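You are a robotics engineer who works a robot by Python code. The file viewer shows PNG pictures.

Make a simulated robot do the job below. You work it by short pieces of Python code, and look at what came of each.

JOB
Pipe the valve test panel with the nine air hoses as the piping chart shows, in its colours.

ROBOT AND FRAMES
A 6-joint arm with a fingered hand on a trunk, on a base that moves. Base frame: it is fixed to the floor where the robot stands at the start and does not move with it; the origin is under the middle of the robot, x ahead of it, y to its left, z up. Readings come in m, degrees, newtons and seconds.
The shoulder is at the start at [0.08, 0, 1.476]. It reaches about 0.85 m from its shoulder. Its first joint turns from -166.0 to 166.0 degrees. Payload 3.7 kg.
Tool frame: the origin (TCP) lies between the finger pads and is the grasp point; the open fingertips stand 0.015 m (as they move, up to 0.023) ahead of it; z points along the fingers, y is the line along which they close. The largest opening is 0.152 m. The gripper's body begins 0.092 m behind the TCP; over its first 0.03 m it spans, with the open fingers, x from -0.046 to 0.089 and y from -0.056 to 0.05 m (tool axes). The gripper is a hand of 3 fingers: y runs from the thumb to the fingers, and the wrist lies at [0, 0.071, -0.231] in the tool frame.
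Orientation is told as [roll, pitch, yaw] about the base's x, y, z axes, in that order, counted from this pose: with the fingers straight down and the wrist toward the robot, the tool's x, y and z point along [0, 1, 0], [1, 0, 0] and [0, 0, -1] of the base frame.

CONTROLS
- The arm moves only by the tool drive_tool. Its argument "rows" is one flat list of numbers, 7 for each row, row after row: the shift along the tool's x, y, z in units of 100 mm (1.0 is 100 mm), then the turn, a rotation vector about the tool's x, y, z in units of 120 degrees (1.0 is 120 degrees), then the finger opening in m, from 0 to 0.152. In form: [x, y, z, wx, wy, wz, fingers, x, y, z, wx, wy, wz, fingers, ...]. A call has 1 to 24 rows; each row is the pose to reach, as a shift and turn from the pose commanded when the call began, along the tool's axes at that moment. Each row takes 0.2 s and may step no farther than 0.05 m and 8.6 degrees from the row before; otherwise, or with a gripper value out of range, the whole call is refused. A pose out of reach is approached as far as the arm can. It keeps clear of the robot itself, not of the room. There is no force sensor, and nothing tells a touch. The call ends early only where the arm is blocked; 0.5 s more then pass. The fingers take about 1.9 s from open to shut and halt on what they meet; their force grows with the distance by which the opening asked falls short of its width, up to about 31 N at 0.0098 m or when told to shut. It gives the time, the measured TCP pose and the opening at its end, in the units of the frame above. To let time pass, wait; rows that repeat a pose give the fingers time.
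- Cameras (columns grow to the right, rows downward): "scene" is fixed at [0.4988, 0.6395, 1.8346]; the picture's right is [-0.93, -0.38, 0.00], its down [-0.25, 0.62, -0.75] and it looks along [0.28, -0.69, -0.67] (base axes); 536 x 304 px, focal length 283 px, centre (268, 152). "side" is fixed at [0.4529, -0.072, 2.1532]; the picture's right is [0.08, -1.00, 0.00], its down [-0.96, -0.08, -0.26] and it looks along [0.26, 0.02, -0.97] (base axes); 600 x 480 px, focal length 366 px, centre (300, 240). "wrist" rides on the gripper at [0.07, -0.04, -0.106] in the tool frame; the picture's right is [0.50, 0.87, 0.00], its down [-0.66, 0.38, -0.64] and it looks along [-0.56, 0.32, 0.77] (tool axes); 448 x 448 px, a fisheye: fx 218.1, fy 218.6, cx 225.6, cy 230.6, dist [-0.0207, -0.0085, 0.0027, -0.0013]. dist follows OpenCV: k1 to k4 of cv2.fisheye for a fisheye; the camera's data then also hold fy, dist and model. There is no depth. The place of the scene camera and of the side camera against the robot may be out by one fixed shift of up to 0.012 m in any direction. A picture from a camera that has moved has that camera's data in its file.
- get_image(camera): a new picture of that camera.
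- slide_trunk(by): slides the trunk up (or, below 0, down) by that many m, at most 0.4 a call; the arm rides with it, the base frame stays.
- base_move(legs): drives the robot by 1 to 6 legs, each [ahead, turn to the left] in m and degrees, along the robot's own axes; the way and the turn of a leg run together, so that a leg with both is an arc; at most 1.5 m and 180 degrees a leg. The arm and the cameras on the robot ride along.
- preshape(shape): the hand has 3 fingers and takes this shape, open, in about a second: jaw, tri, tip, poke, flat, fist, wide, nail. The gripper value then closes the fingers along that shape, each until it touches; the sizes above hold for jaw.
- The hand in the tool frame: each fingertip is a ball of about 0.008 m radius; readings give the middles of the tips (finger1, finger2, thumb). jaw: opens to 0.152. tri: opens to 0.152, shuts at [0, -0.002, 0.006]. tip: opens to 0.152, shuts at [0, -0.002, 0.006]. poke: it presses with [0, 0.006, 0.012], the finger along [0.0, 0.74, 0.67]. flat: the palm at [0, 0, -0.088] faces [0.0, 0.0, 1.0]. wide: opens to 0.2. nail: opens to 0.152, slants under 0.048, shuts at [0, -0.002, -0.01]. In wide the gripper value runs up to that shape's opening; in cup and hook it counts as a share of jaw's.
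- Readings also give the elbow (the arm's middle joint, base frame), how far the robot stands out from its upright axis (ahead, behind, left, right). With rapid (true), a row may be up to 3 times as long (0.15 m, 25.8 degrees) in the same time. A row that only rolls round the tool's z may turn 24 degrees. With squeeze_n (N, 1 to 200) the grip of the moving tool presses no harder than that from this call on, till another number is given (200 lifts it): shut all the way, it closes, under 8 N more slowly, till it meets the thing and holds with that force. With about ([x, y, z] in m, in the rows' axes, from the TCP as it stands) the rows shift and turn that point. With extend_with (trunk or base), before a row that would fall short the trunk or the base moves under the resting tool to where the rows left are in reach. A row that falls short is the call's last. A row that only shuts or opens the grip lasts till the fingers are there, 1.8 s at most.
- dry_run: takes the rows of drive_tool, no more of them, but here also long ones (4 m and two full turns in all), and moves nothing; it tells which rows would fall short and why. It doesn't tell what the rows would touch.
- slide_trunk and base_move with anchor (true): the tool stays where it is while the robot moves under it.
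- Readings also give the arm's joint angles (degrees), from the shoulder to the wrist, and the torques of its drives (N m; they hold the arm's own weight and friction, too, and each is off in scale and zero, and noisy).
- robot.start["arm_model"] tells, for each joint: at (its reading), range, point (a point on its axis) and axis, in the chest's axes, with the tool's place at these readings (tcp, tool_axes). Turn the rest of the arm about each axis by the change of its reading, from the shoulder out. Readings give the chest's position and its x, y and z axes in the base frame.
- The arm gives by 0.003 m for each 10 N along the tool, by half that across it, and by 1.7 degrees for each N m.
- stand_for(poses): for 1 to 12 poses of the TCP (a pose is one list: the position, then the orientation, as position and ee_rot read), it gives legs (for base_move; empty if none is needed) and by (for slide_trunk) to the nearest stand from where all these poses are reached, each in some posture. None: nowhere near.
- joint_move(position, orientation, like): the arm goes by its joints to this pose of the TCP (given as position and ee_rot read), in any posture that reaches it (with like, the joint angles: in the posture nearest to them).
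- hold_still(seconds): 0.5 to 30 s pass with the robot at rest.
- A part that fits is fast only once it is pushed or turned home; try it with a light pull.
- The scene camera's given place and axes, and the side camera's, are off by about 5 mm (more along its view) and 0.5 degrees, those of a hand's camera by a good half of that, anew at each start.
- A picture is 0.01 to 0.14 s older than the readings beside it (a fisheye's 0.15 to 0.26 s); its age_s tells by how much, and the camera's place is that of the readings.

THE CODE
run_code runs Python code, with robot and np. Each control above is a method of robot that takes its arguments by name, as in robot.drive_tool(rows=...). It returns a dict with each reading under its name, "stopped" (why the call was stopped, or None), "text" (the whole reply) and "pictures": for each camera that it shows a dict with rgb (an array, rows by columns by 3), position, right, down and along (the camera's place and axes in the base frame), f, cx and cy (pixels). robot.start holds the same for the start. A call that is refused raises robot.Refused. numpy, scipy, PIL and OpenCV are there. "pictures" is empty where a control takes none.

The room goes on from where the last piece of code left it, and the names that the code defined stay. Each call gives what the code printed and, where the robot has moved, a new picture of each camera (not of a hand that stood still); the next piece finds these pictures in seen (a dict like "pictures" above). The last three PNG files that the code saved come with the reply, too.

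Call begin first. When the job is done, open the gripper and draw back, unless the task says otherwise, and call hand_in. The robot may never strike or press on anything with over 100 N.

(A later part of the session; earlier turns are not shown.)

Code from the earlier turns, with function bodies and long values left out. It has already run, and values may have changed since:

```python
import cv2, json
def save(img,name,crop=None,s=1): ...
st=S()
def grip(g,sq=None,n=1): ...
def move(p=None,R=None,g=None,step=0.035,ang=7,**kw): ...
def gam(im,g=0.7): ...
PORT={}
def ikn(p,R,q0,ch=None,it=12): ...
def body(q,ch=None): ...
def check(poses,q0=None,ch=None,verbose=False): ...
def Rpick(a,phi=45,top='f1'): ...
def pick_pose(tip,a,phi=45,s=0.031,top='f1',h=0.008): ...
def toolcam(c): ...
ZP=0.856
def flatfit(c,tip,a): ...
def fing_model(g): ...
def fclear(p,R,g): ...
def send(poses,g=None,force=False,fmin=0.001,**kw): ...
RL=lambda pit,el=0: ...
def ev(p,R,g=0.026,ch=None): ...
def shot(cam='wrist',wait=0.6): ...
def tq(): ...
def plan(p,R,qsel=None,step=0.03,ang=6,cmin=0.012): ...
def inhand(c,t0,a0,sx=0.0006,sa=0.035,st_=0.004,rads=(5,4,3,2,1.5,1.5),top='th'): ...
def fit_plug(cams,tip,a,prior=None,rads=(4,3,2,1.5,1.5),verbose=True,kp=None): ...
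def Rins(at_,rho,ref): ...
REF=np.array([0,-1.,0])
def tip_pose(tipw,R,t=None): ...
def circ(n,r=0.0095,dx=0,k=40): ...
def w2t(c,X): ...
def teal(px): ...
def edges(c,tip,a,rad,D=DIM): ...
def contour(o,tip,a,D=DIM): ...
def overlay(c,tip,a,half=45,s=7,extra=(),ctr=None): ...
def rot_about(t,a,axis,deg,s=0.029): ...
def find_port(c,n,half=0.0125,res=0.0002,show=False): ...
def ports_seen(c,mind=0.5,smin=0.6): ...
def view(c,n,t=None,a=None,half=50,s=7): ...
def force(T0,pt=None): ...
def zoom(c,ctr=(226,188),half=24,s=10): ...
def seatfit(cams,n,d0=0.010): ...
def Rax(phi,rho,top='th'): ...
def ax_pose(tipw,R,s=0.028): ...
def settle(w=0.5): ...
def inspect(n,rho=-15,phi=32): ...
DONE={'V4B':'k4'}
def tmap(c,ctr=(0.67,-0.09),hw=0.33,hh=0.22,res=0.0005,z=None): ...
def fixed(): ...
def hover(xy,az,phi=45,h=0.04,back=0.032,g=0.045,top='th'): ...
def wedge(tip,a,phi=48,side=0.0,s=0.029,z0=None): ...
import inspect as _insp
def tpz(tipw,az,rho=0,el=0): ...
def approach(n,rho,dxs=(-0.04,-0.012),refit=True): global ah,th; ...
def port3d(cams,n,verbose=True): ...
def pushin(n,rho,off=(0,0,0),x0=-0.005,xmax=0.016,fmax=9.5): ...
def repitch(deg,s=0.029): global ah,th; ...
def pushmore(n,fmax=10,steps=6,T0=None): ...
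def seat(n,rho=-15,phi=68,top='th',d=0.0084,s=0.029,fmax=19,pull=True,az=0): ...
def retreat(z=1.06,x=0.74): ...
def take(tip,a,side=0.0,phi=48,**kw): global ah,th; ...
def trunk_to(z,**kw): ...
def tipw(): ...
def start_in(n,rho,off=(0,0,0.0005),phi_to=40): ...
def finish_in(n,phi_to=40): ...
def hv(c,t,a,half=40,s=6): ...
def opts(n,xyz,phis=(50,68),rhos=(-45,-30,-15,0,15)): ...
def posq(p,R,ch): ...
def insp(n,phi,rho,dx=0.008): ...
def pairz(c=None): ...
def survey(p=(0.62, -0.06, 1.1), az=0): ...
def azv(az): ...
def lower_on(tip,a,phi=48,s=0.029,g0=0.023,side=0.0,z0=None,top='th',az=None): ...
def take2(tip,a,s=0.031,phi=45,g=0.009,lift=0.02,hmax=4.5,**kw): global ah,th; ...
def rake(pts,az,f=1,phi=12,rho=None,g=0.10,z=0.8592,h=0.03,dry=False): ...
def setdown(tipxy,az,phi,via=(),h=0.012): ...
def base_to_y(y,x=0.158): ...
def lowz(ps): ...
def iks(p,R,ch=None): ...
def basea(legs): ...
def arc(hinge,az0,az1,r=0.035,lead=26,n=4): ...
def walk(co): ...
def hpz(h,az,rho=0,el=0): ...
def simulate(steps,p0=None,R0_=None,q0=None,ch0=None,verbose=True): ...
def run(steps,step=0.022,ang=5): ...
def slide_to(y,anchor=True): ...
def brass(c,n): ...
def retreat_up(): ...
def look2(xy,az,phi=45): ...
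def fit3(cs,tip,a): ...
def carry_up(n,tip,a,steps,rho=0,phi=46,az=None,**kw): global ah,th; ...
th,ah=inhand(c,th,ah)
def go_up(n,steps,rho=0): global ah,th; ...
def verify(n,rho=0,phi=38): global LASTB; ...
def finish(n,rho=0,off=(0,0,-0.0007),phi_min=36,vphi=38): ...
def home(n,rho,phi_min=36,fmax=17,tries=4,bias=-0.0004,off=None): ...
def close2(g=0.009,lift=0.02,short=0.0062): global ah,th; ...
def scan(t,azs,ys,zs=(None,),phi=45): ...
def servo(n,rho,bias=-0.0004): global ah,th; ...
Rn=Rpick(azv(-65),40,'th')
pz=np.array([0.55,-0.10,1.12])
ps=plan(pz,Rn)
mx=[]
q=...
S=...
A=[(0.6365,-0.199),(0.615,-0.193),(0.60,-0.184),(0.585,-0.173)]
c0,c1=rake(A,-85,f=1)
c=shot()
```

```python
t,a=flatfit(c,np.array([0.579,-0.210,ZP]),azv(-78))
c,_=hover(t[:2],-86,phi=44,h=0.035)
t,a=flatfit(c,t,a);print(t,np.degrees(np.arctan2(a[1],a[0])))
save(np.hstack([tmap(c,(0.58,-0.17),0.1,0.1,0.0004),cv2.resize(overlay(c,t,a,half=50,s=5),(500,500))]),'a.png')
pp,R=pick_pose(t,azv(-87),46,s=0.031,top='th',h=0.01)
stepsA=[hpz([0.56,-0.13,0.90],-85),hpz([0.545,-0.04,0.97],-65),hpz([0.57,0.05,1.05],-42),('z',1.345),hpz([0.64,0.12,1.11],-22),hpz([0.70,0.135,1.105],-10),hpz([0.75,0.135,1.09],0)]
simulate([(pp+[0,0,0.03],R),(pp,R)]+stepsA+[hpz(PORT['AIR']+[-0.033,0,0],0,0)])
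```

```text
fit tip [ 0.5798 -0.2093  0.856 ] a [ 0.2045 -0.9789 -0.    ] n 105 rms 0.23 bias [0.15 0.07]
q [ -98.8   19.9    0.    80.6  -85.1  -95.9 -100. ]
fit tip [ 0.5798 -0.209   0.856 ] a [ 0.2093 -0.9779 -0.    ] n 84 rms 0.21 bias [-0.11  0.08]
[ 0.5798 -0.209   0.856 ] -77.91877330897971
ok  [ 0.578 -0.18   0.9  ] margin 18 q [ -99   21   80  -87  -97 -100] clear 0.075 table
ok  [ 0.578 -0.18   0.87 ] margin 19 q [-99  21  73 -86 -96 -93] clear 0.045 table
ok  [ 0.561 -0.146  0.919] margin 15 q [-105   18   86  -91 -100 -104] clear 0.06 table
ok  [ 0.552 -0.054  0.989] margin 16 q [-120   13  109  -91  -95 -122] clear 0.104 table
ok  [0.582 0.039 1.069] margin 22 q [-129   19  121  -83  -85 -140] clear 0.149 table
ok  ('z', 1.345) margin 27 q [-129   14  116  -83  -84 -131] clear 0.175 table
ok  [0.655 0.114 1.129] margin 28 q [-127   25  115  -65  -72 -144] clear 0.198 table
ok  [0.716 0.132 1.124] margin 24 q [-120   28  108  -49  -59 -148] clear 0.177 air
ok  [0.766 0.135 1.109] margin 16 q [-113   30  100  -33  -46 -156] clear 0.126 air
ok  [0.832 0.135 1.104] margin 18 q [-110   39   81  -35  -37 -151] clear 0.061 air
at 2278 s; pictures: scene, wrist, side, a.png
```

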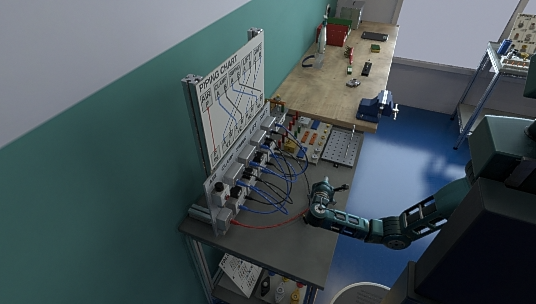

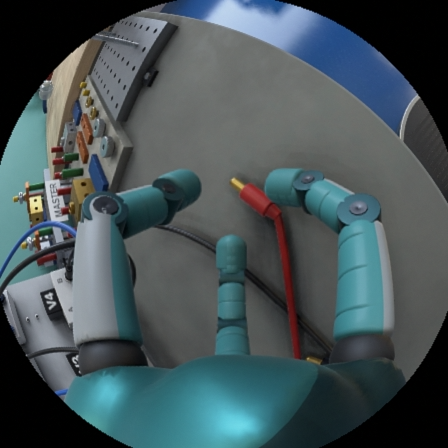

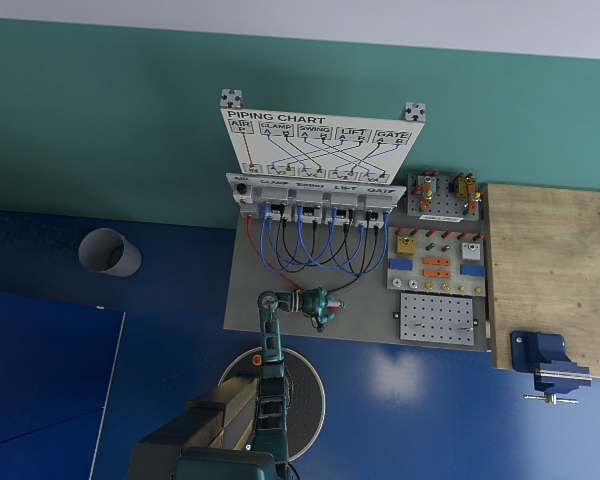

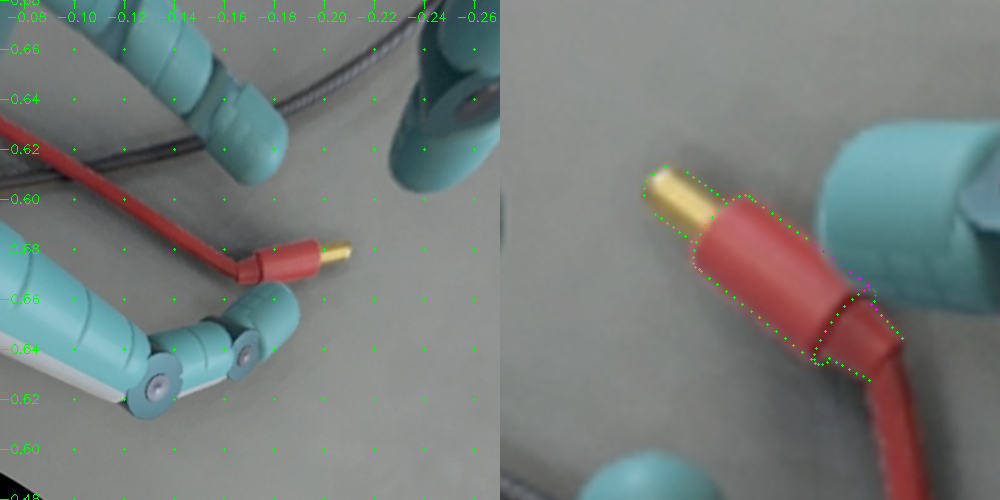

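```python
stepsA=[hpz([0.56,-0.13,0.90],-85),('z',1.345),hpz([0.545,-0.04,0.97],-65),hpz([0.57,0.05,1.05],-42),hpz([0.64,0.12,1.11],-22),hpz([0.70,0.135,1.105],-10),hpz([0.75,0.135,1.09],0)]
print(carry_up('AIR',t,a,stepsA,phi=46,az=-86))
```

```text
ok  [ 0.578 -0.18   0.9  ] margin 19 q [ -99   20   81  -87  -96 -100] clear 0.075 table
ok  [ 0.578 -0.18   0.87 ] margin 20 q [-99  20  74 -86 -95 -94] clear 0.045 table
ok  [ 0.561 -0.146  0.919] margin 15 q [-105   18   86  -91 -100 -104] clear 0.06 table
ok  ('z', 1.345) margin 15 q [-105   18   77  -90 -100  -95] clear 0.09 table
ok  [ 0.552 -0.054  0.989] margin 16 q [-120   10  103  -91  -95 -113] clear 0.104 table
ok  [0.582 0.039 1.069] margin 22 q [-129   14  116  -83  -84 -131] clear 0.173 table
ok  [0.655 0.114 1.129] margin 28 q [-127   25  115  -65  -72 -144] clear 0.198 table
ok  [0.716 0.132 1.124] margin 24 q [-120   28  108  -49  -59 -148] clear 0.177 air
ok  [0.766 0.135 1.109] margin 16 q [-113   30  100  -33  -46 -156] clear 0.126 air
ok  [0.832 0.135 1.104] margin 18 q [-110   39   81  -35  -37 -151] clear 0.061 air
fit tip [ 0.5794 -0.2085  0.856 ] a [ 0.2127 -0.9771 -0.    ] n 71 rms 0.19 bias [-0.16  0.05]
[(3.0, [861.7, 861.1], 0.0), (0.0, [859.0, 858.4], 2.4), (-1.5, [859.5, 859.6], 4.9)]
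fit tip [-0.0051 -0.0108  0.0318] a [-0.1412 -0.6886  0.7113] n 79 rms 0.25 bias [-0.12  0.2 ]
pair above axis 4.0 lateral 0.7 station 35.4 30.7
0.0165 [[11.5, 6.8, 3.5], [-11.4, 6.7, 3.4], [0.0, -3.8, -0.3]]
0.0153 [[11.2, 6.0, 4.2], [-11.4, 6.7, 3.4], [-0.4, 0.4, -2.6]]
0.017 [[11.2, 6.0, 4.2], [-10.7, 6.9, 3.9], [0.4, 0.4, -3.0]]
fit tip [-0.0013 -0.0114  0.0306] a [-0.0387 -0.6549  0.7547] n 34 rms 0.23 bias [-0.28  0.06]
[(31.8, [11.3, -3.4, -2.4]), (31.7, [-10.6, -2.5, -2.7]), (33.1, [0.4, -9.9, -8.6])]
held True
trunk [0.1561, 0.0487, 1.3433] p [ 0.5623 -0.1434  0.919 ]
DEVIATION [-0.1922 -0.1121 -0.0532] [  0.2308  -0.1505 -45.3995] clock: 2298.1
position: [0.5736, 0.0229, 1.0554]
ee_rot: [-0.4, 48.7, 134.3]
grip_width: 0.0155
shape: tri
fingertips: [[0.0112, 0.006, 0.0042], [-0.0098, 0.0068, 0.0036], [0.0009, -0.0006, -0.003]]
joint angles: [-128.3, 13.0, 0.0, 115.7, -85.0, -85.9, -128.7]
joint torques: [2.92, 6.84, 1.45, 7.35, -0.77, 0.95, 0.2]
elbow: [0.2403, 0.0415, 1.0192]
out of reach, approached as far as the arm can: row 12 (row 12: the arm would meet the robot's body; short by 0.02 m and 4.0 degrees)
joints allow a turn about the tool's z of: [0.0, -40.0]
trunk travel left (down, up): [-0.704, 0.136]
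robot x, y, heading: [0.1592, 0.0475, -90.3]
stands out: [0.268, 0.268, 0.442, 0.304]
chest position: [0.156, 0.0486, 1.3432]
chest axes: [[0.0004, -1.0, -0.0001], [1.0, 0.0004, -0.0001], [0.0001, -0.0001, 1.0]]
Traceback (most recent call last):
  File "code162", line 21, in run
    if buf: send(path(buf,step,ang),quiet=True);buf=[]
            ~~~~^^^^^^^^^^^^^^^^^^^^^^^^^^^^^^^
  File "code33", line 21, in send
    return _send(poses,g,**kw)
  File "code61", line 5, in _send
    r=__send(poses,g,**kw)
  File "code5", line 18, in send
    print('DEVIATION',dp,da,r['text']); sync(); raise RuntimeError('move fell short')
                                                ^^^^^^^^^^^^^^^^^^^^^^^^^^^^^^^^^^^^^
RuntimeError: move fell short
at 2298 s; pictures: scene, wrist, side, a.png
```

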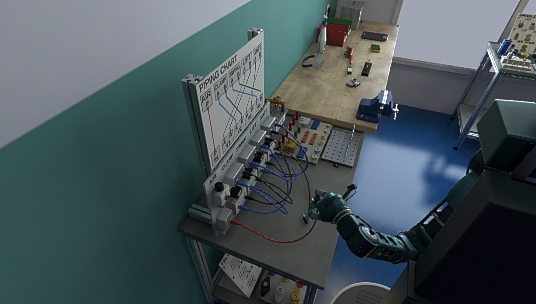

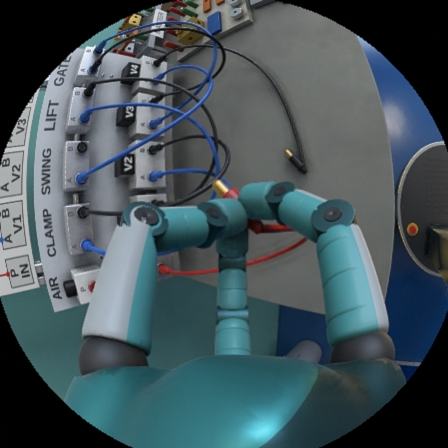

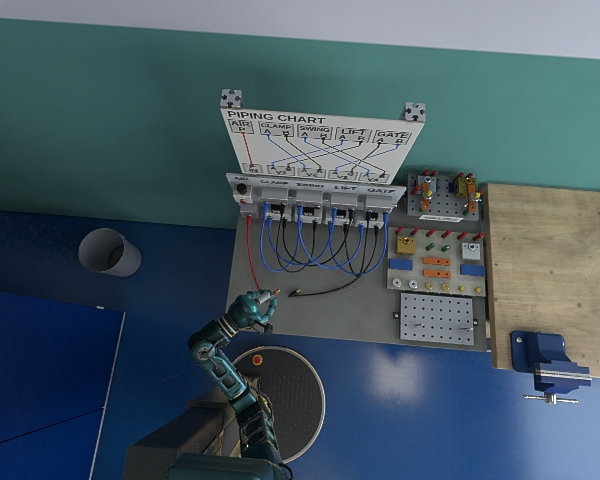

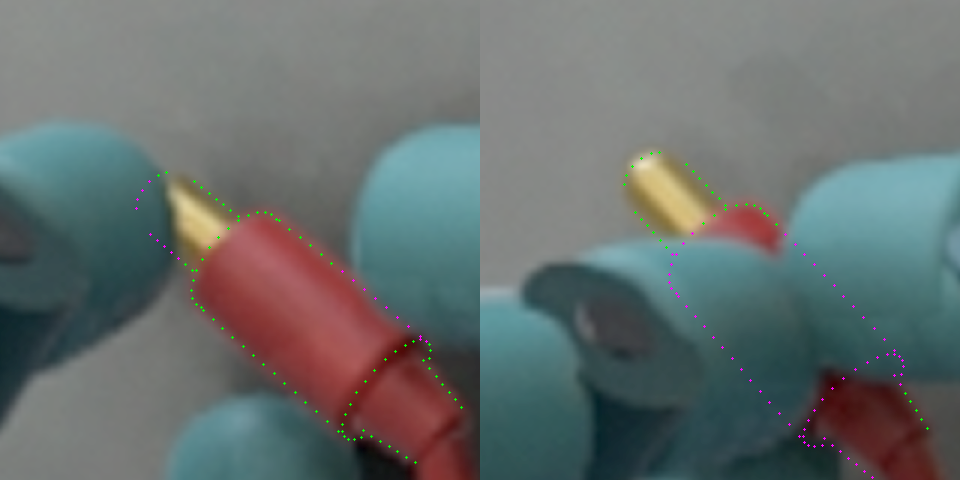

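```python
stepsA=[hpz([0.585,0.02,1.08],-32),hpz([0.63,0.05,1.125],-20),hpz([0.68,0.10,1.125],-10),hpz([0.72,0.132,1.105],-4),hpz([0.75,0.135,1.09],0)]
if simulate(stepsA+[hpz(PORT['AIR']+[-0.033,0,0],0,0)]): print(go_up('AIR',stepsA))
```

```text
ok  [0.598 0.012 1.099] margin 19 q [-122   13  128  -68  -75 -144] clear 0.197 table
ok  [0.645 0.045 1.144] margin 16 q [-118   21  128  -52  -71 -156] clear 0.196 table
ok  [0.696 0.097 1.144] margin 16 q [-117   26  118  -43  -63 -156] clear 0.191 table
ok  [0.736 0.131 1.124] margin 16 q [-116   29  107  -38  -54 -154] clear 0.159 air
ok  [0.766 0.135 1.109] margin 16 q [-113   30  100  -33  -47 -156] clear 0.126 air
ok  [0.832 0.135 1.104] margin 18 q [-110   39   81  -35  -37 -151] clear 0.061 air
0.0156 [[11.2, 6.0, 4.2], [-9.8, 6.8, 3.6], [0.9, -0.6, -3.0]]
fit tip [-0.0002 -0.012   0.0304] a [-0.0153 -0.7007  0.7133] n 14 rms 0.18 bias [-0.04  0.  ]
fit tip [-0.0007 -0.0119  0.0311] a [-0.0316 -0.7123  0.7012] n 17 rms 0.14 bias [-0.08  0.1 ]
-0.03 tip-port [-29.    0.6  -0.8] axis [1.    0.017 0.015] port (array([ 0.    , -0.0002, -0.0002]), 0.8729207515716553, 1.0)
fit tip [-0.0008 -0.0119  0.0313] a [-0.0344 -0.712   0.7013] n 16 rms 0.15 bias [-0.05  0.06]
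-0.012 tip-port [-11.6   0.6  -0.2] axis [1.    0.003 0.001] port (array([ 0.    , -0.    , -0.0006]), 0.875646710395813, 1.0)
q [-111.9   37.9    0.    86.2  -34.4  -45.3 -153.7] [[11.2, 6.0, 4.2], [-9.8, 6.8, 3.6], [0.9, -0.6, -3.0]]
[(32.2, [10.9, -5.0, -4.6]), (32.5, [-10.1, -4.4, -5.0]), (32.2, [0.6, -11.6, -11.8])]
True
at 2306 s; pictures: scene, wrist, side, a.png, b.png
```

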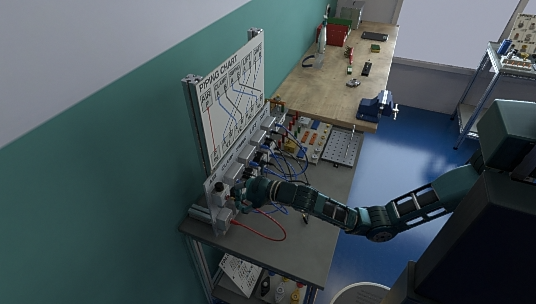

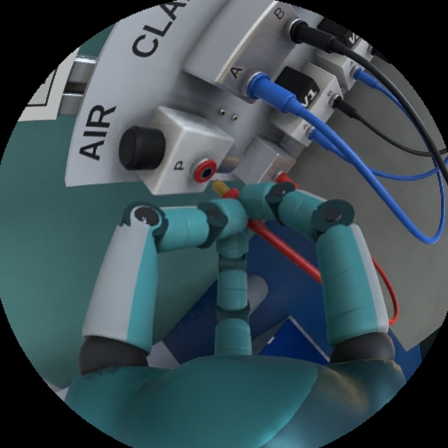

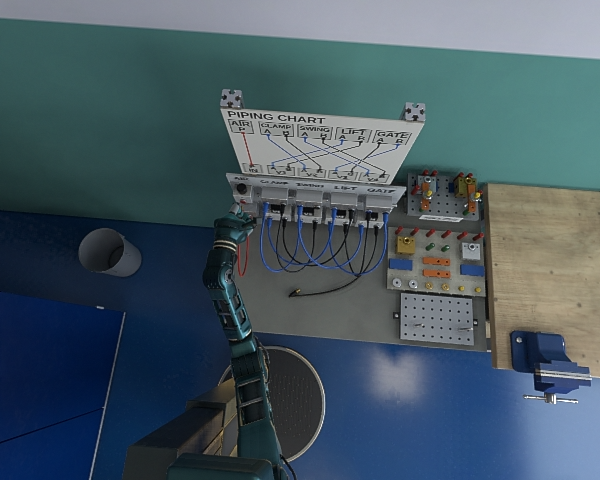

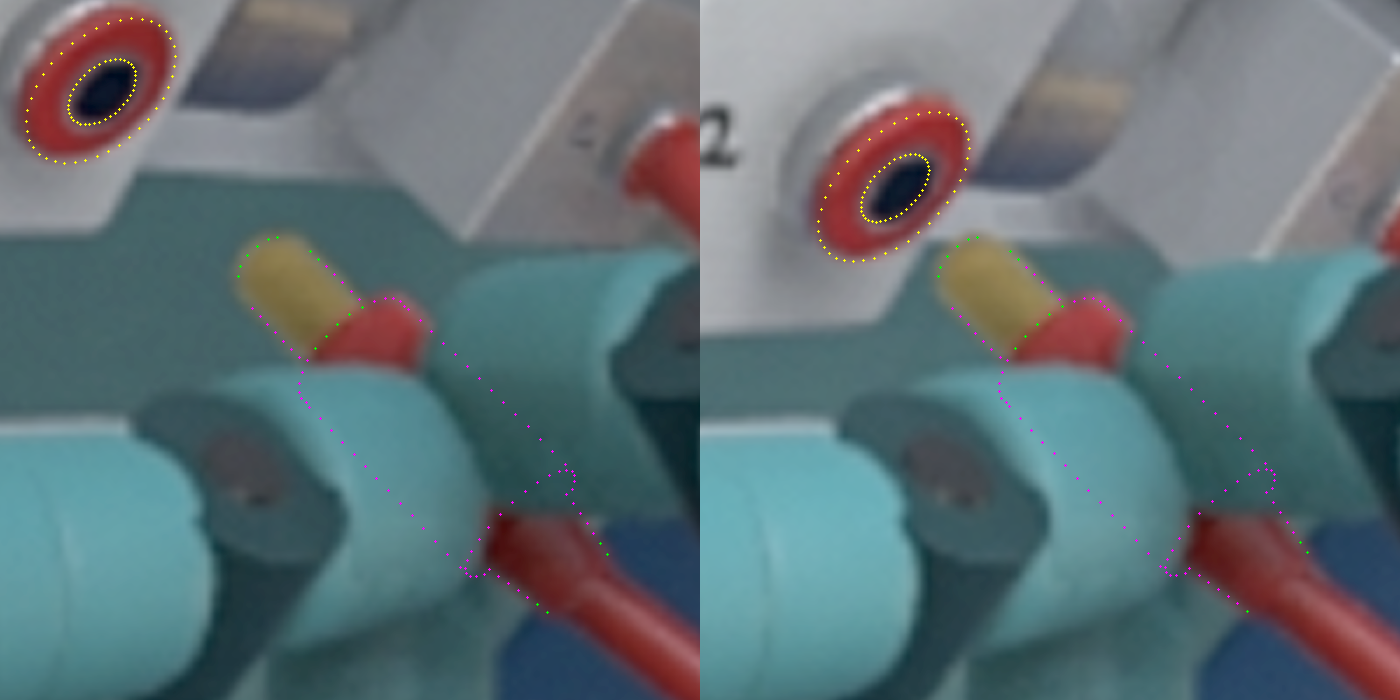

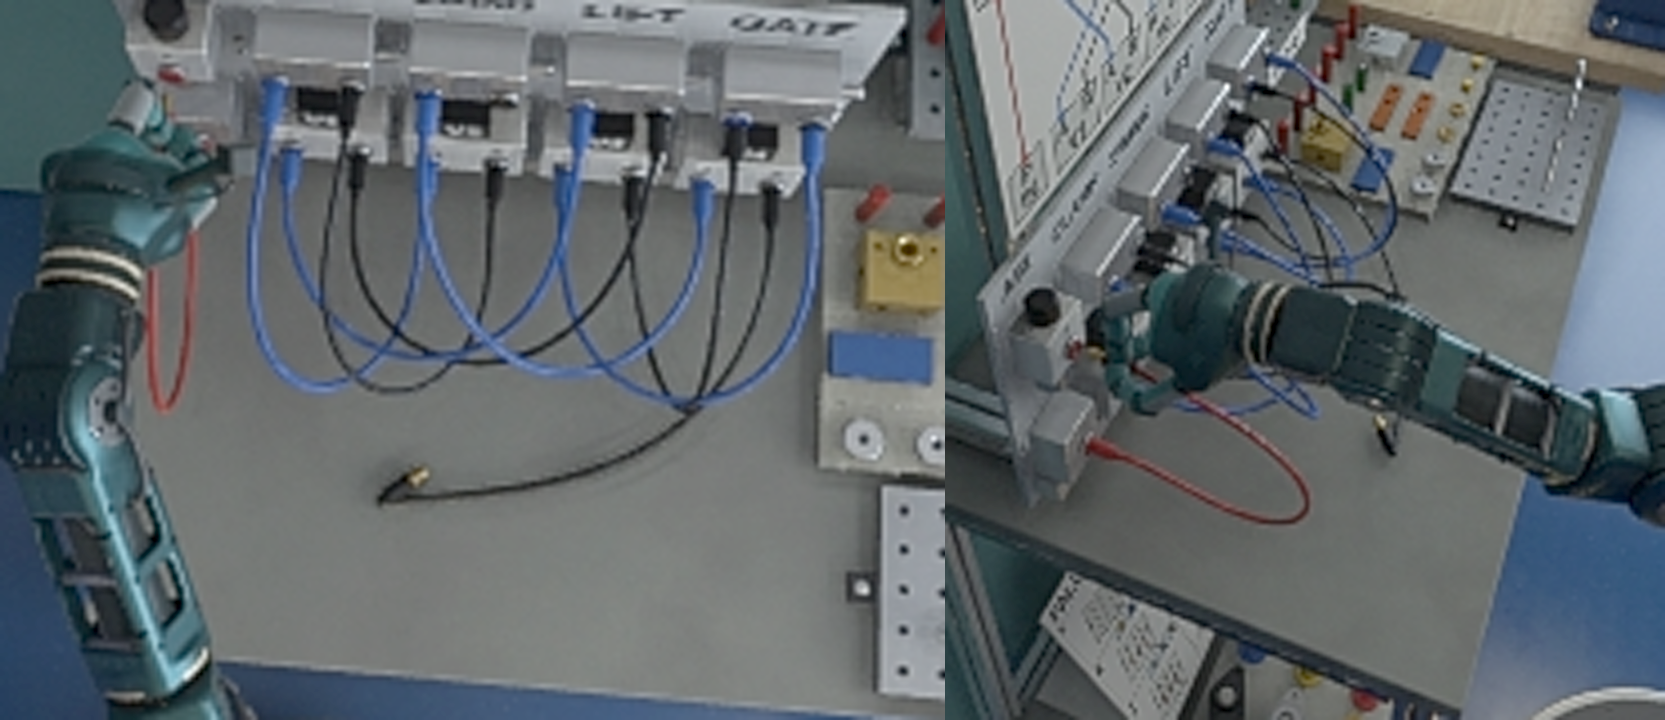

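```python
c=shot();ims=[]
for dg in (0,4,8):
    t1,a1=inhand(c,*rot_about(th,ah,[1,0,0],dg));t1,a1=inhand(c,t1,a1);ims.append(overlay(toolcam(c),t1,a1,half=36,s=6))
save(np.hstack(ims),'a.png')
```

```text
fit tip [-0.0009 -0.0119  0.0314] a [-0.0369 -0.7115  0.7017] n 16 rms 0.16 bias [-0.05  0.06]
fit tip [-0.0009 -0.0119  0.0314] a [-0.0369 -0.7114  0.7018] n 16 rms 0.16 bias [-0.05  0.06]
fit tip [-0.0008 -0.0119  0.0312] a [-0.036  -0.7136  0.6997] n 16 rms 0.16 bias [-0.04  0.05]
fit tip [-0.0009 -0.0119  0.0314] a [-0.0369 -0.7116  0.7016] n 16 rms 0.16 bias [-0.05  0.06]
fit tip [-0.0008 -0.012   0.031 ] a [-0.0351 -0.7159  0.6974] n 16 rms 0.17 bias [-0.04  0.04]
fit tip [-0.0009 -0.0119  0.0313] a [-0.0368 -0.7117  0.7015] n 16 rms 0.16 bias [-0.05  0.06]
at 2306 s; pictures: scene, wrist, side, a.png
```

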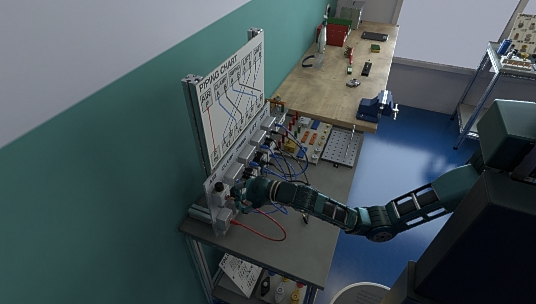

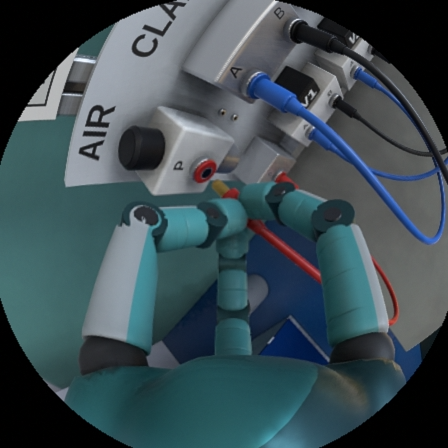

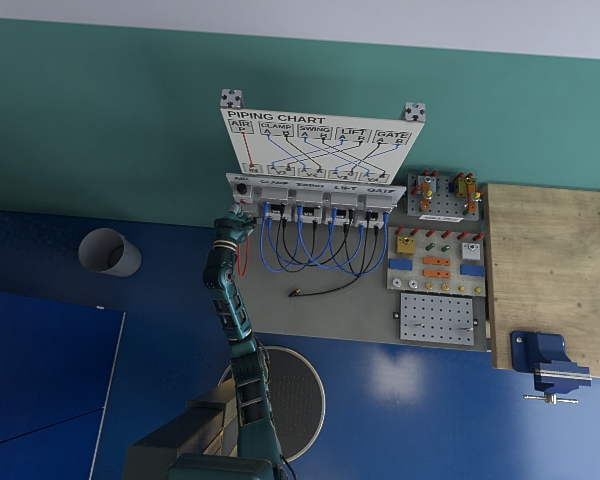

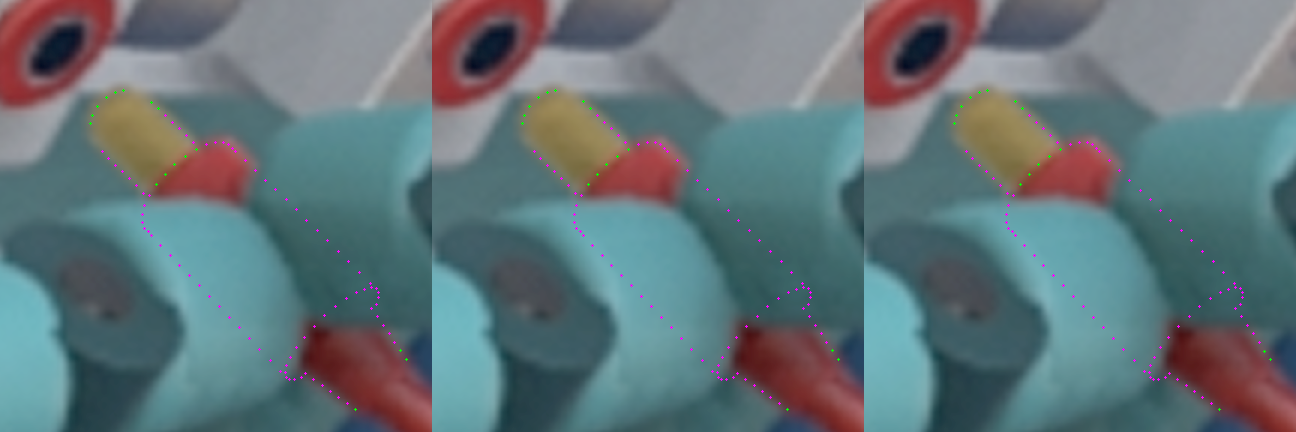

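```python
Ri=Rins(ah,0,REF);p=tip_pose(PORT['AIR']+[0.015,0,0],Ri)
F=fing_model(0.015);X=p+F[:,:3]@Ri.T
for x,r in zip(X,F[:,3]):
    if x[0]+r>0.835: print(x.round(4),round(r,4),'front',round(x[0]+r,4))
print(fclear(p,Ri,0.015))
F=fing_model(0.035);X=p+F[:,:3]@Ri.T;print('open', (X[:,0]+F[:,3]).max(),X[np.argmax(X[:,0]+F[:,3])],fclear(p,Ri,0.035))
s2=shot('scene',0);im=cv2.resize(s2['rgb'][165:235,195:275],None,fx=10,fy=10,interpolation=cv2.INTER_CUBIC);save(gam(im),'a.png')
```

```text
[0.8321 0.1222 1.0899] 0.0082 front 0.8403
[0.8258 0.119  1.0935] 0.0094 front 0.8352
[0.833 0.149 1.089] 0.0082 front 0.8412
[0.8269 0.1529 1.0923] 0.0094 front 0.8363
[0.8491 0.1356 1.1058] 0.0082 front 0.8573
[0.8473 0.136  1.1135] 0.0094 front 0.8567
[0.8454 0.1363 1.1212] 0.01 front 0.8554
[0.8436 0.1366 1.129 ] 0.01 front 0.8536
[0.8428 0.137  1.1376] 0.0095 front 0.8523
[0.842  0.1373 1.1461] 0.0095 front 0.8515
[0.8412 0.1376 1.1547] 0.0095 front 0.8507
[0.8404 0.1379 1.1633] 0.0095 front 0.8499
[0.8277 0.1387 1.1714] 0.0105 front 0.8382
(0.00026605038415160147, 'air')
open 0.8644539277742752 [0.8563 0.1356 1.1128] (-0.006853927774275197, 'air')
at 2306 s; pictures: a.png
```

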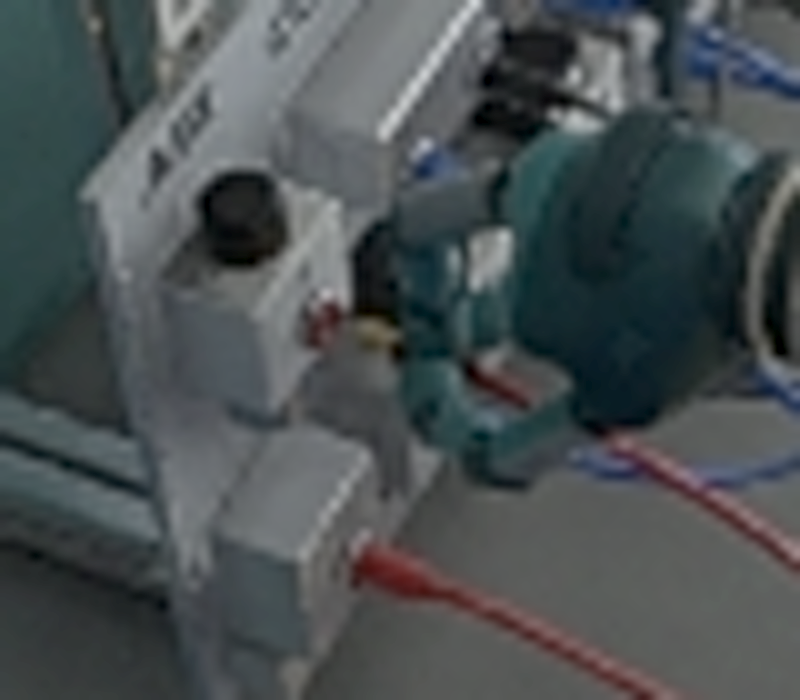

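```python
src=_insp.getsource(home).replace("grip(0.035,n=4);settle();st.alpha=0.3","grip(0.021,n=4);move(st.cp+[-0.007,0,0.002],quiet=True,force=True);grip(0.03,n=3);settle();st.alpha=0.3").replace("def home(","def home_air(")
exec(src,globals())
im,ok=home_air('AIR',0);save(im,'a.png');print(ok)
if ok: save(verify('AIR',0,40),'b.png')
```

```text
fit tip [-0.0008 -0.0116  0.0319] a [-0.0333 -0.7069  0.7065] n 41 rms 0.18 bias [-0.32  0.11]
servo e [ 0.5 -0.7] e0 [0.1 1.1] ncc 0.88 cor [ 0.3 -0.3] u [ 0.45 -0.9 ]
[(0, 1.4, [-0.1, -0.1, -0.1]), (2, 4.5, [-1.3, 0.7, -1.7]), (4, 3.3, [-3.0, 0.5, -1.5]), (6, 4.5, [-5.1, -0.0, -1.2]), (8, 7.7, [-2.9, 0.6, -1.5]), (10, 8.1, [-5.8, -0.1, -1.6]), (12, 9.6, [-8.6, -0.1, -1.4]), (14, 11.0, [-10.7, -0.6, -1.1]), (16, 11.1, [-11.5, -0.2, -1.0]), (18, 12.4, [-13.8, -0.5, -0.9]), (20, 16.1, [-10.0, -0.8, -1.6]), (22, 16.3, [-15.4, -1.0, -1.3])] [[11.2, 6.0, 4.2], [-10.0, 5.4, 2.7], [0.3, 1.5, -3.1]]
True
AIR brass mm2 0.0
at 2329 s; pictures: scene, wrist, side, a.png, b.png
```

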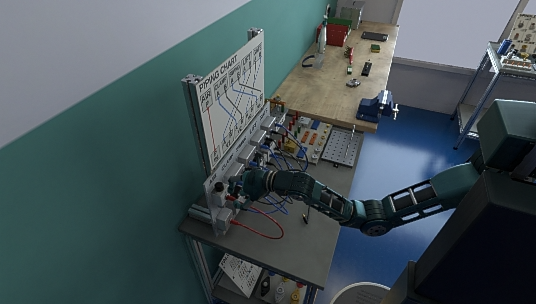

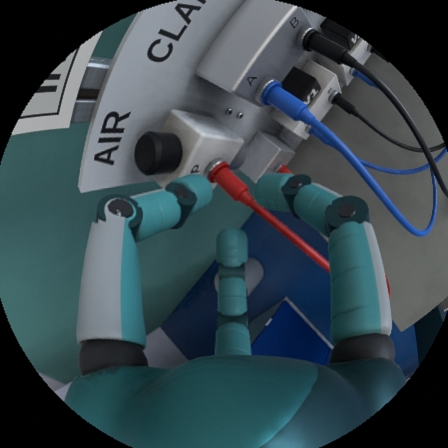

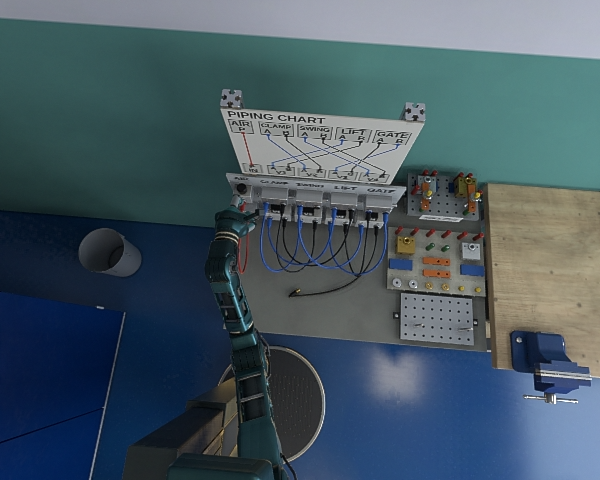

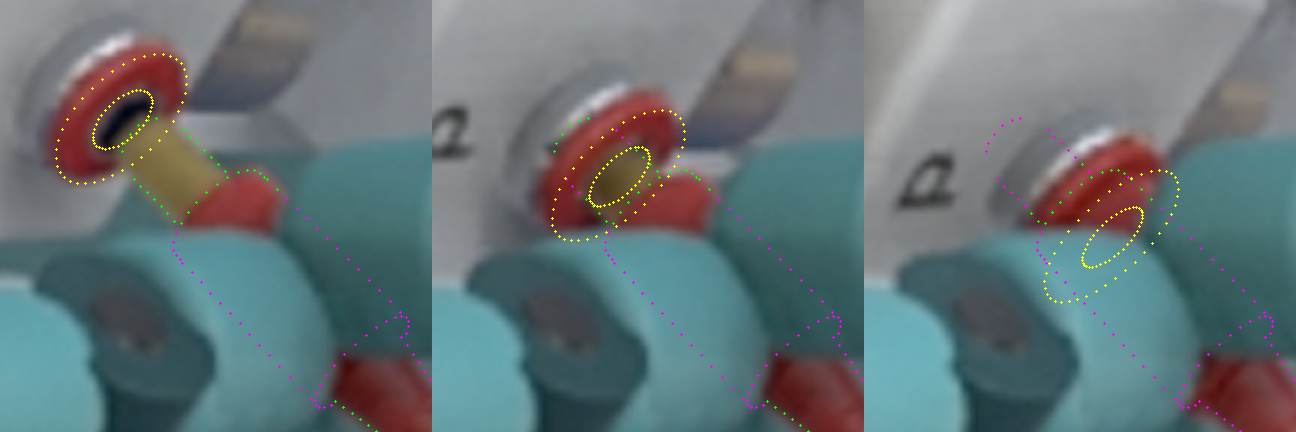

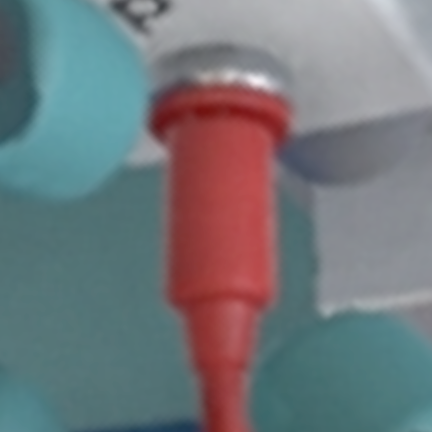

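```python
DONE['AIR']='red'
retreat_up()
S=[(np.array([0.66,0.04,1.15]),Rpick(azv(-20),38,'th')),(np.array([0.58,-0.07,1.10]),Rpick(azv(-55),28,'th')),(np.array([0.56,-0.08,1.02]),Rpick(azv(-75),20,'th')),(np.array([0.57,-0.07,0.94]),Rpick(azv(-80),15,'th'))]
if simulate(S):
    run(S);c=shot();save(tmap(c,(0.60,-0.06),0.1,0.08,0.00025),'a.png')
    A=[(0.626,-0.078),(0.605,-0.082),(0.58,-0.092),(0.56,-0.105)]
    rake(A,-80,f=1,dry=True)
```

```text
ok  [0.66 0.04 1.15] margin 7 q [-113   30  124  -43  -83 -162] clear 0.191 table
ok  [ 0.58 -0.07  1.1 ] margin 11 q [-107   27  124  -64 -101 -152] clear 0.186 table
ok  [ 0.56 -0.08  1.02] margin 5 q [-104   24  112  -67 -110 -132] clear 0.185 table
ok  [ 0.57 -0.07  0.94] margin 5 q [-102   22   99  -60 -109 -115] clear 0.146 table
tips z [[0.529, -0.096, 0.883], [0.626, -0.078, 0.859], [0.596, -0.171, 0.889]] [([-95, 30, 0, 73, -55, -102, -114], 0.087, 'table')] [([-92, 18, 0, 93, -56, -104, -122], 0.087, 'table')]
at 2339 s; pictures: scene, wrist, side, a.png
```

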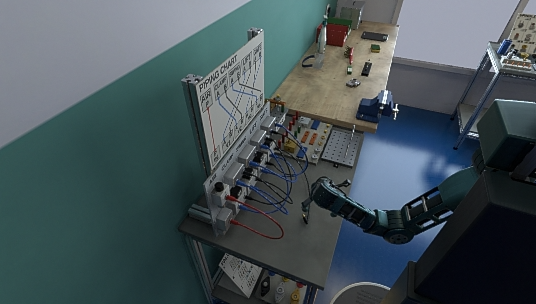

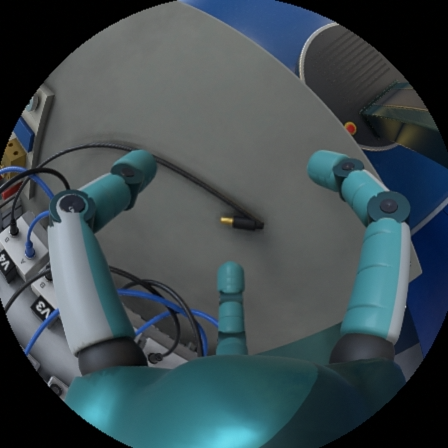

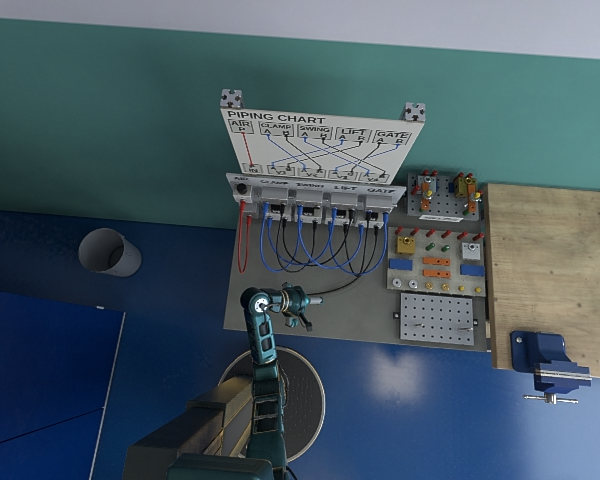

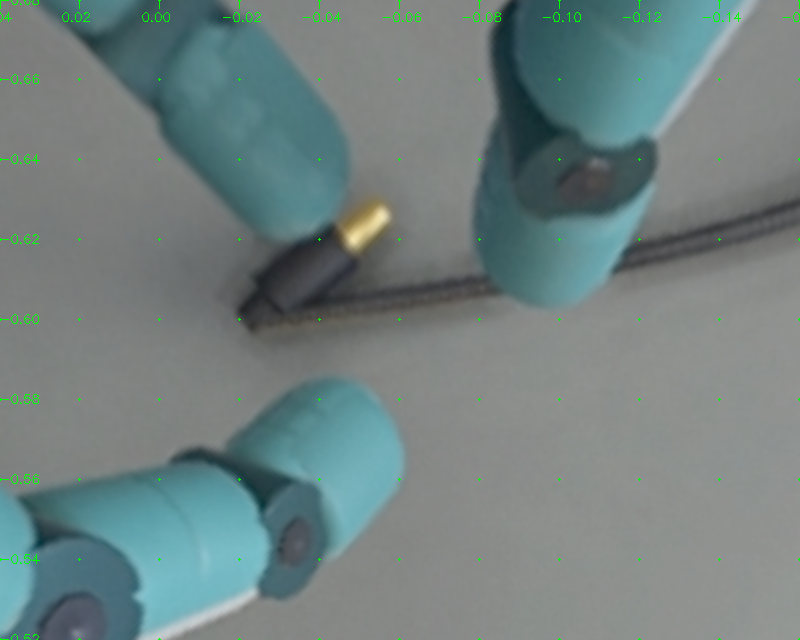

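```python
A=[(0.626,-0.084),(0.605,-0.086),(0.58,-0.094),(0.562,-0.105)]
c0,c1=rake(A,-80,f=1)
move(st.cp+[0.02,0.03,0.03],quiet=True);c=shot()
save(np.hstack([tmap(c0,(0.58,-0.06),0.1,0.1,0.0004),tmap(c,(0.58,-0.06),0.1,0.1,0.0004)]),'a.png')
```

```text
tips z [[0.529, -0.102, 0.883], [0.626, -0.084, 0.859], [0.596, -0.177, 0.889]] [([-94, 29, 0, 73, -55, -101, -115], 0.087, 'table')] [([-92, 18, 0, 92, -56, -104, -122], 0.087, 'table')]
at 2348 s; pictures: scene, wrist, side, a.png
```

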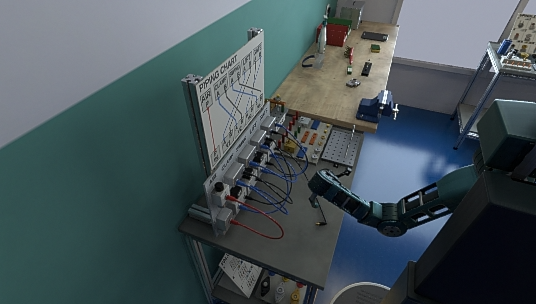

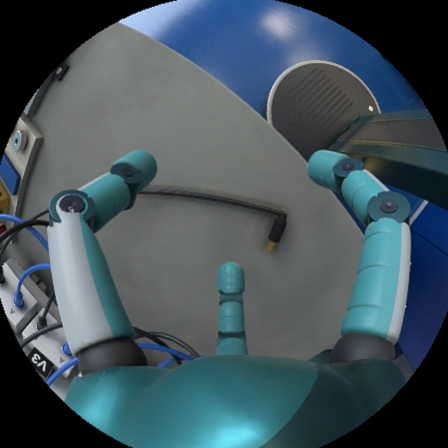

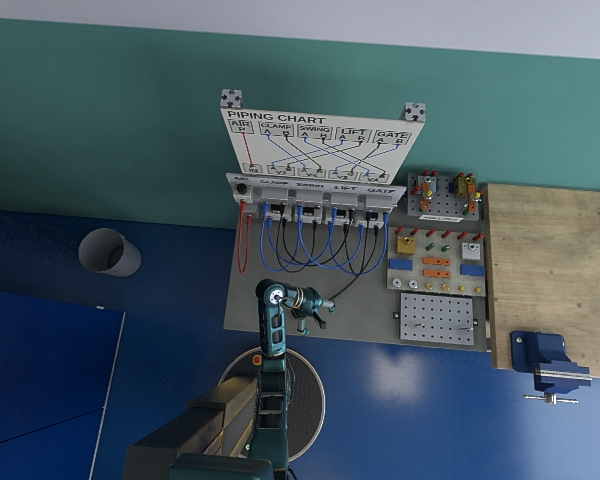

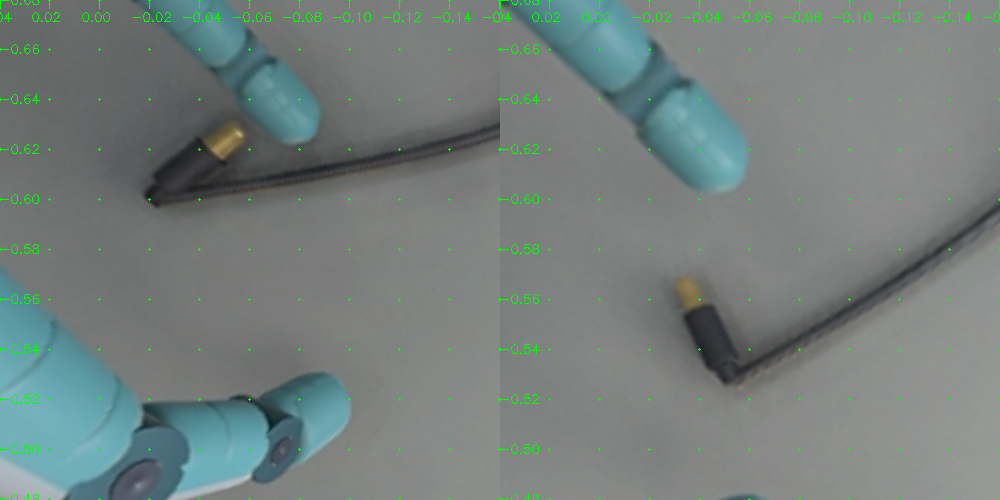

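```python
t,a=flatfit(c,np.array([0.568,-0.033,ZP]),azv(26));hg=t-0.046*a;print(t,hg,np.degrees(np.arctan2(a[1],a[0])))
A=arc(hg[:2],26,90,r=0.035,n=5)
rake(A,-70,f=1,dry=True)
c0,c1=rake(A,-70,f=1)
move(st.cp+[0.03,0.0,0.03],quiet=True);c=shot()
save(np.hstack([tmap(c0,(0.56,-0.06),0.1,0.1,0.0004),tmap(c,(0.56,-0.06),0.1,0.1,0.0004)]),'a.png')
```

```text
fit tip [ 0.5672 -0.0334  0.856 ] a [ 0.8961  0.4439 -0.    ] n 91 rms 0.17 bias [-0.08 -0.07]
[ 0.5672 -0.0334  0.856 ] [ 0.526  -0.0539  0.856 ] 26.353801523122385
tips z [[0.468, -0.095, 0.883], [0.56, -0.061, 0.859], [0.547, -0.156, 0.889]] [([-98, 16, 0, 96, -55, -102, -126], 0.087, 'table')] [([-105, 14, 0, 99, -57, -107, -123], 0.087, 'table')]
tips z [[0.468, -0.095, 0.883], [0.56, -0.061, 0.859], [0.547, -0.156, 0.889]] [([-98, 16, 0, 96, -55, -102, -126], 0.087, 'table')] [([-105, 14, 0, 99, -57, -107, -123], 0.087, 'table')]
at 2358 s; pictures: scene, wrist, side, a.png
```

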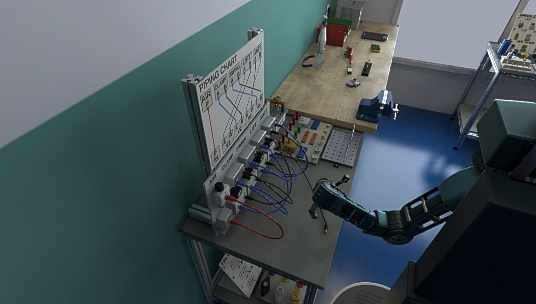

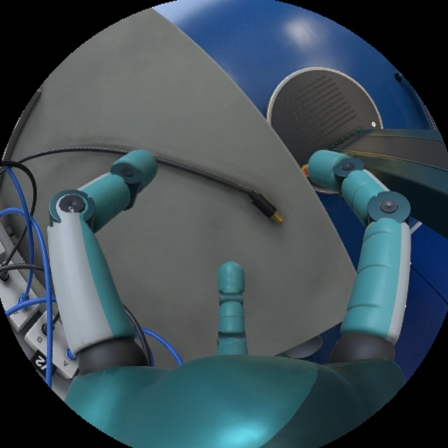

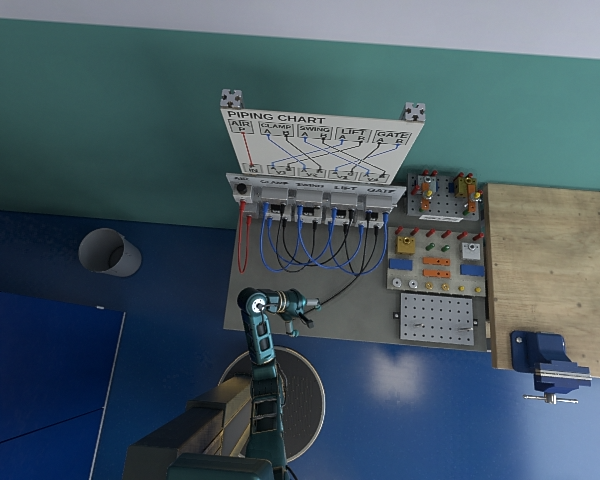

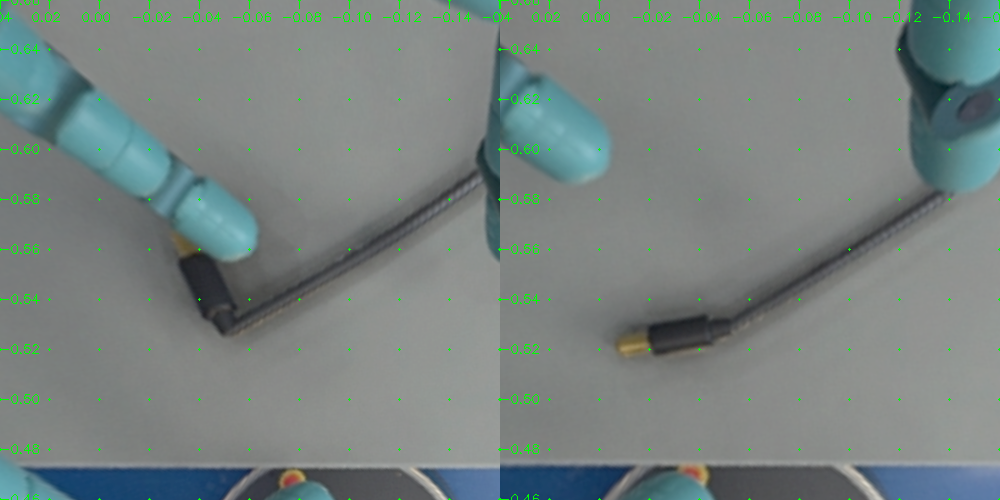

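```python
t,a=flatfit(c,np.array([0.521,-0.007,ZP]),azv(100));print(t,np.degrees(np.arctan2(a[1],a[0])))
grip(0.045,n=4)
S=[(np.array([0.55,-0.08,1.02]),Rpick(azv(-70),30,'th')),(np.array([0.55,-0.10,1.12]),Rpick(azv(-65),40,'th'))]
if simulate(S): run(S)
Rn=Rpick(azv(45),40,'th');pz=np.array([0.55,-0.10,1.12]);print(ev(pz,Rn))
ps=plan(pz,Rn);print(len(ps),'lowz',lowz(ps),check(ps))
if lowz(ps)>1.06:
    send(ps,quiet=True);print(st.q)
    scan(t,(92,98),(0,-0.05,-0.1,-0.15,-0.2))
```

```text
fit tip [ 0.5211 -0.008   0.856 ] a [-0.1954  0.9807  0.    ] n 96 rms 0.22 bias [-0.13 -0.37]
[ 0.5211 -0.008   0.856 ] 101.26666388046043
ok  [ 0.55 -0.08  1.02] margin 5 q [-109   18  115  -75 -103 -132] clear 0.163 table
ok  [ 0.55 -0.1   1.12] margin 13 q [-110   23  126  -81  -96 -149] clear 0.183 table
[([-50, 23, 0, 126, 81, -96, 149], 0.207, 'table')]
57 lowz 1.079 {'ok': np.True_, 'margin': np.float64(5.6), 'clear': (np.float64(0.187), 'table'), 'jstep': np.float64(5.7), 'q': array([-49.7,  23.1,   0. , 126.4,  80.9, -96.2, 149.4])}
[-49.9  23.3   0.  126.4  80.6 -96.4 149.4]
None 92 [(0, -2), (-0.05, 5), (-0.1, 12), (-0.15, 19), (-0.2, 27)]
None 98 [(0, -6), (-0.05, 0), (-0.1, 7), (-0.15, 14), (-0.2, 21)]
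at 2376 s; pictures: scene, wrist, side
```

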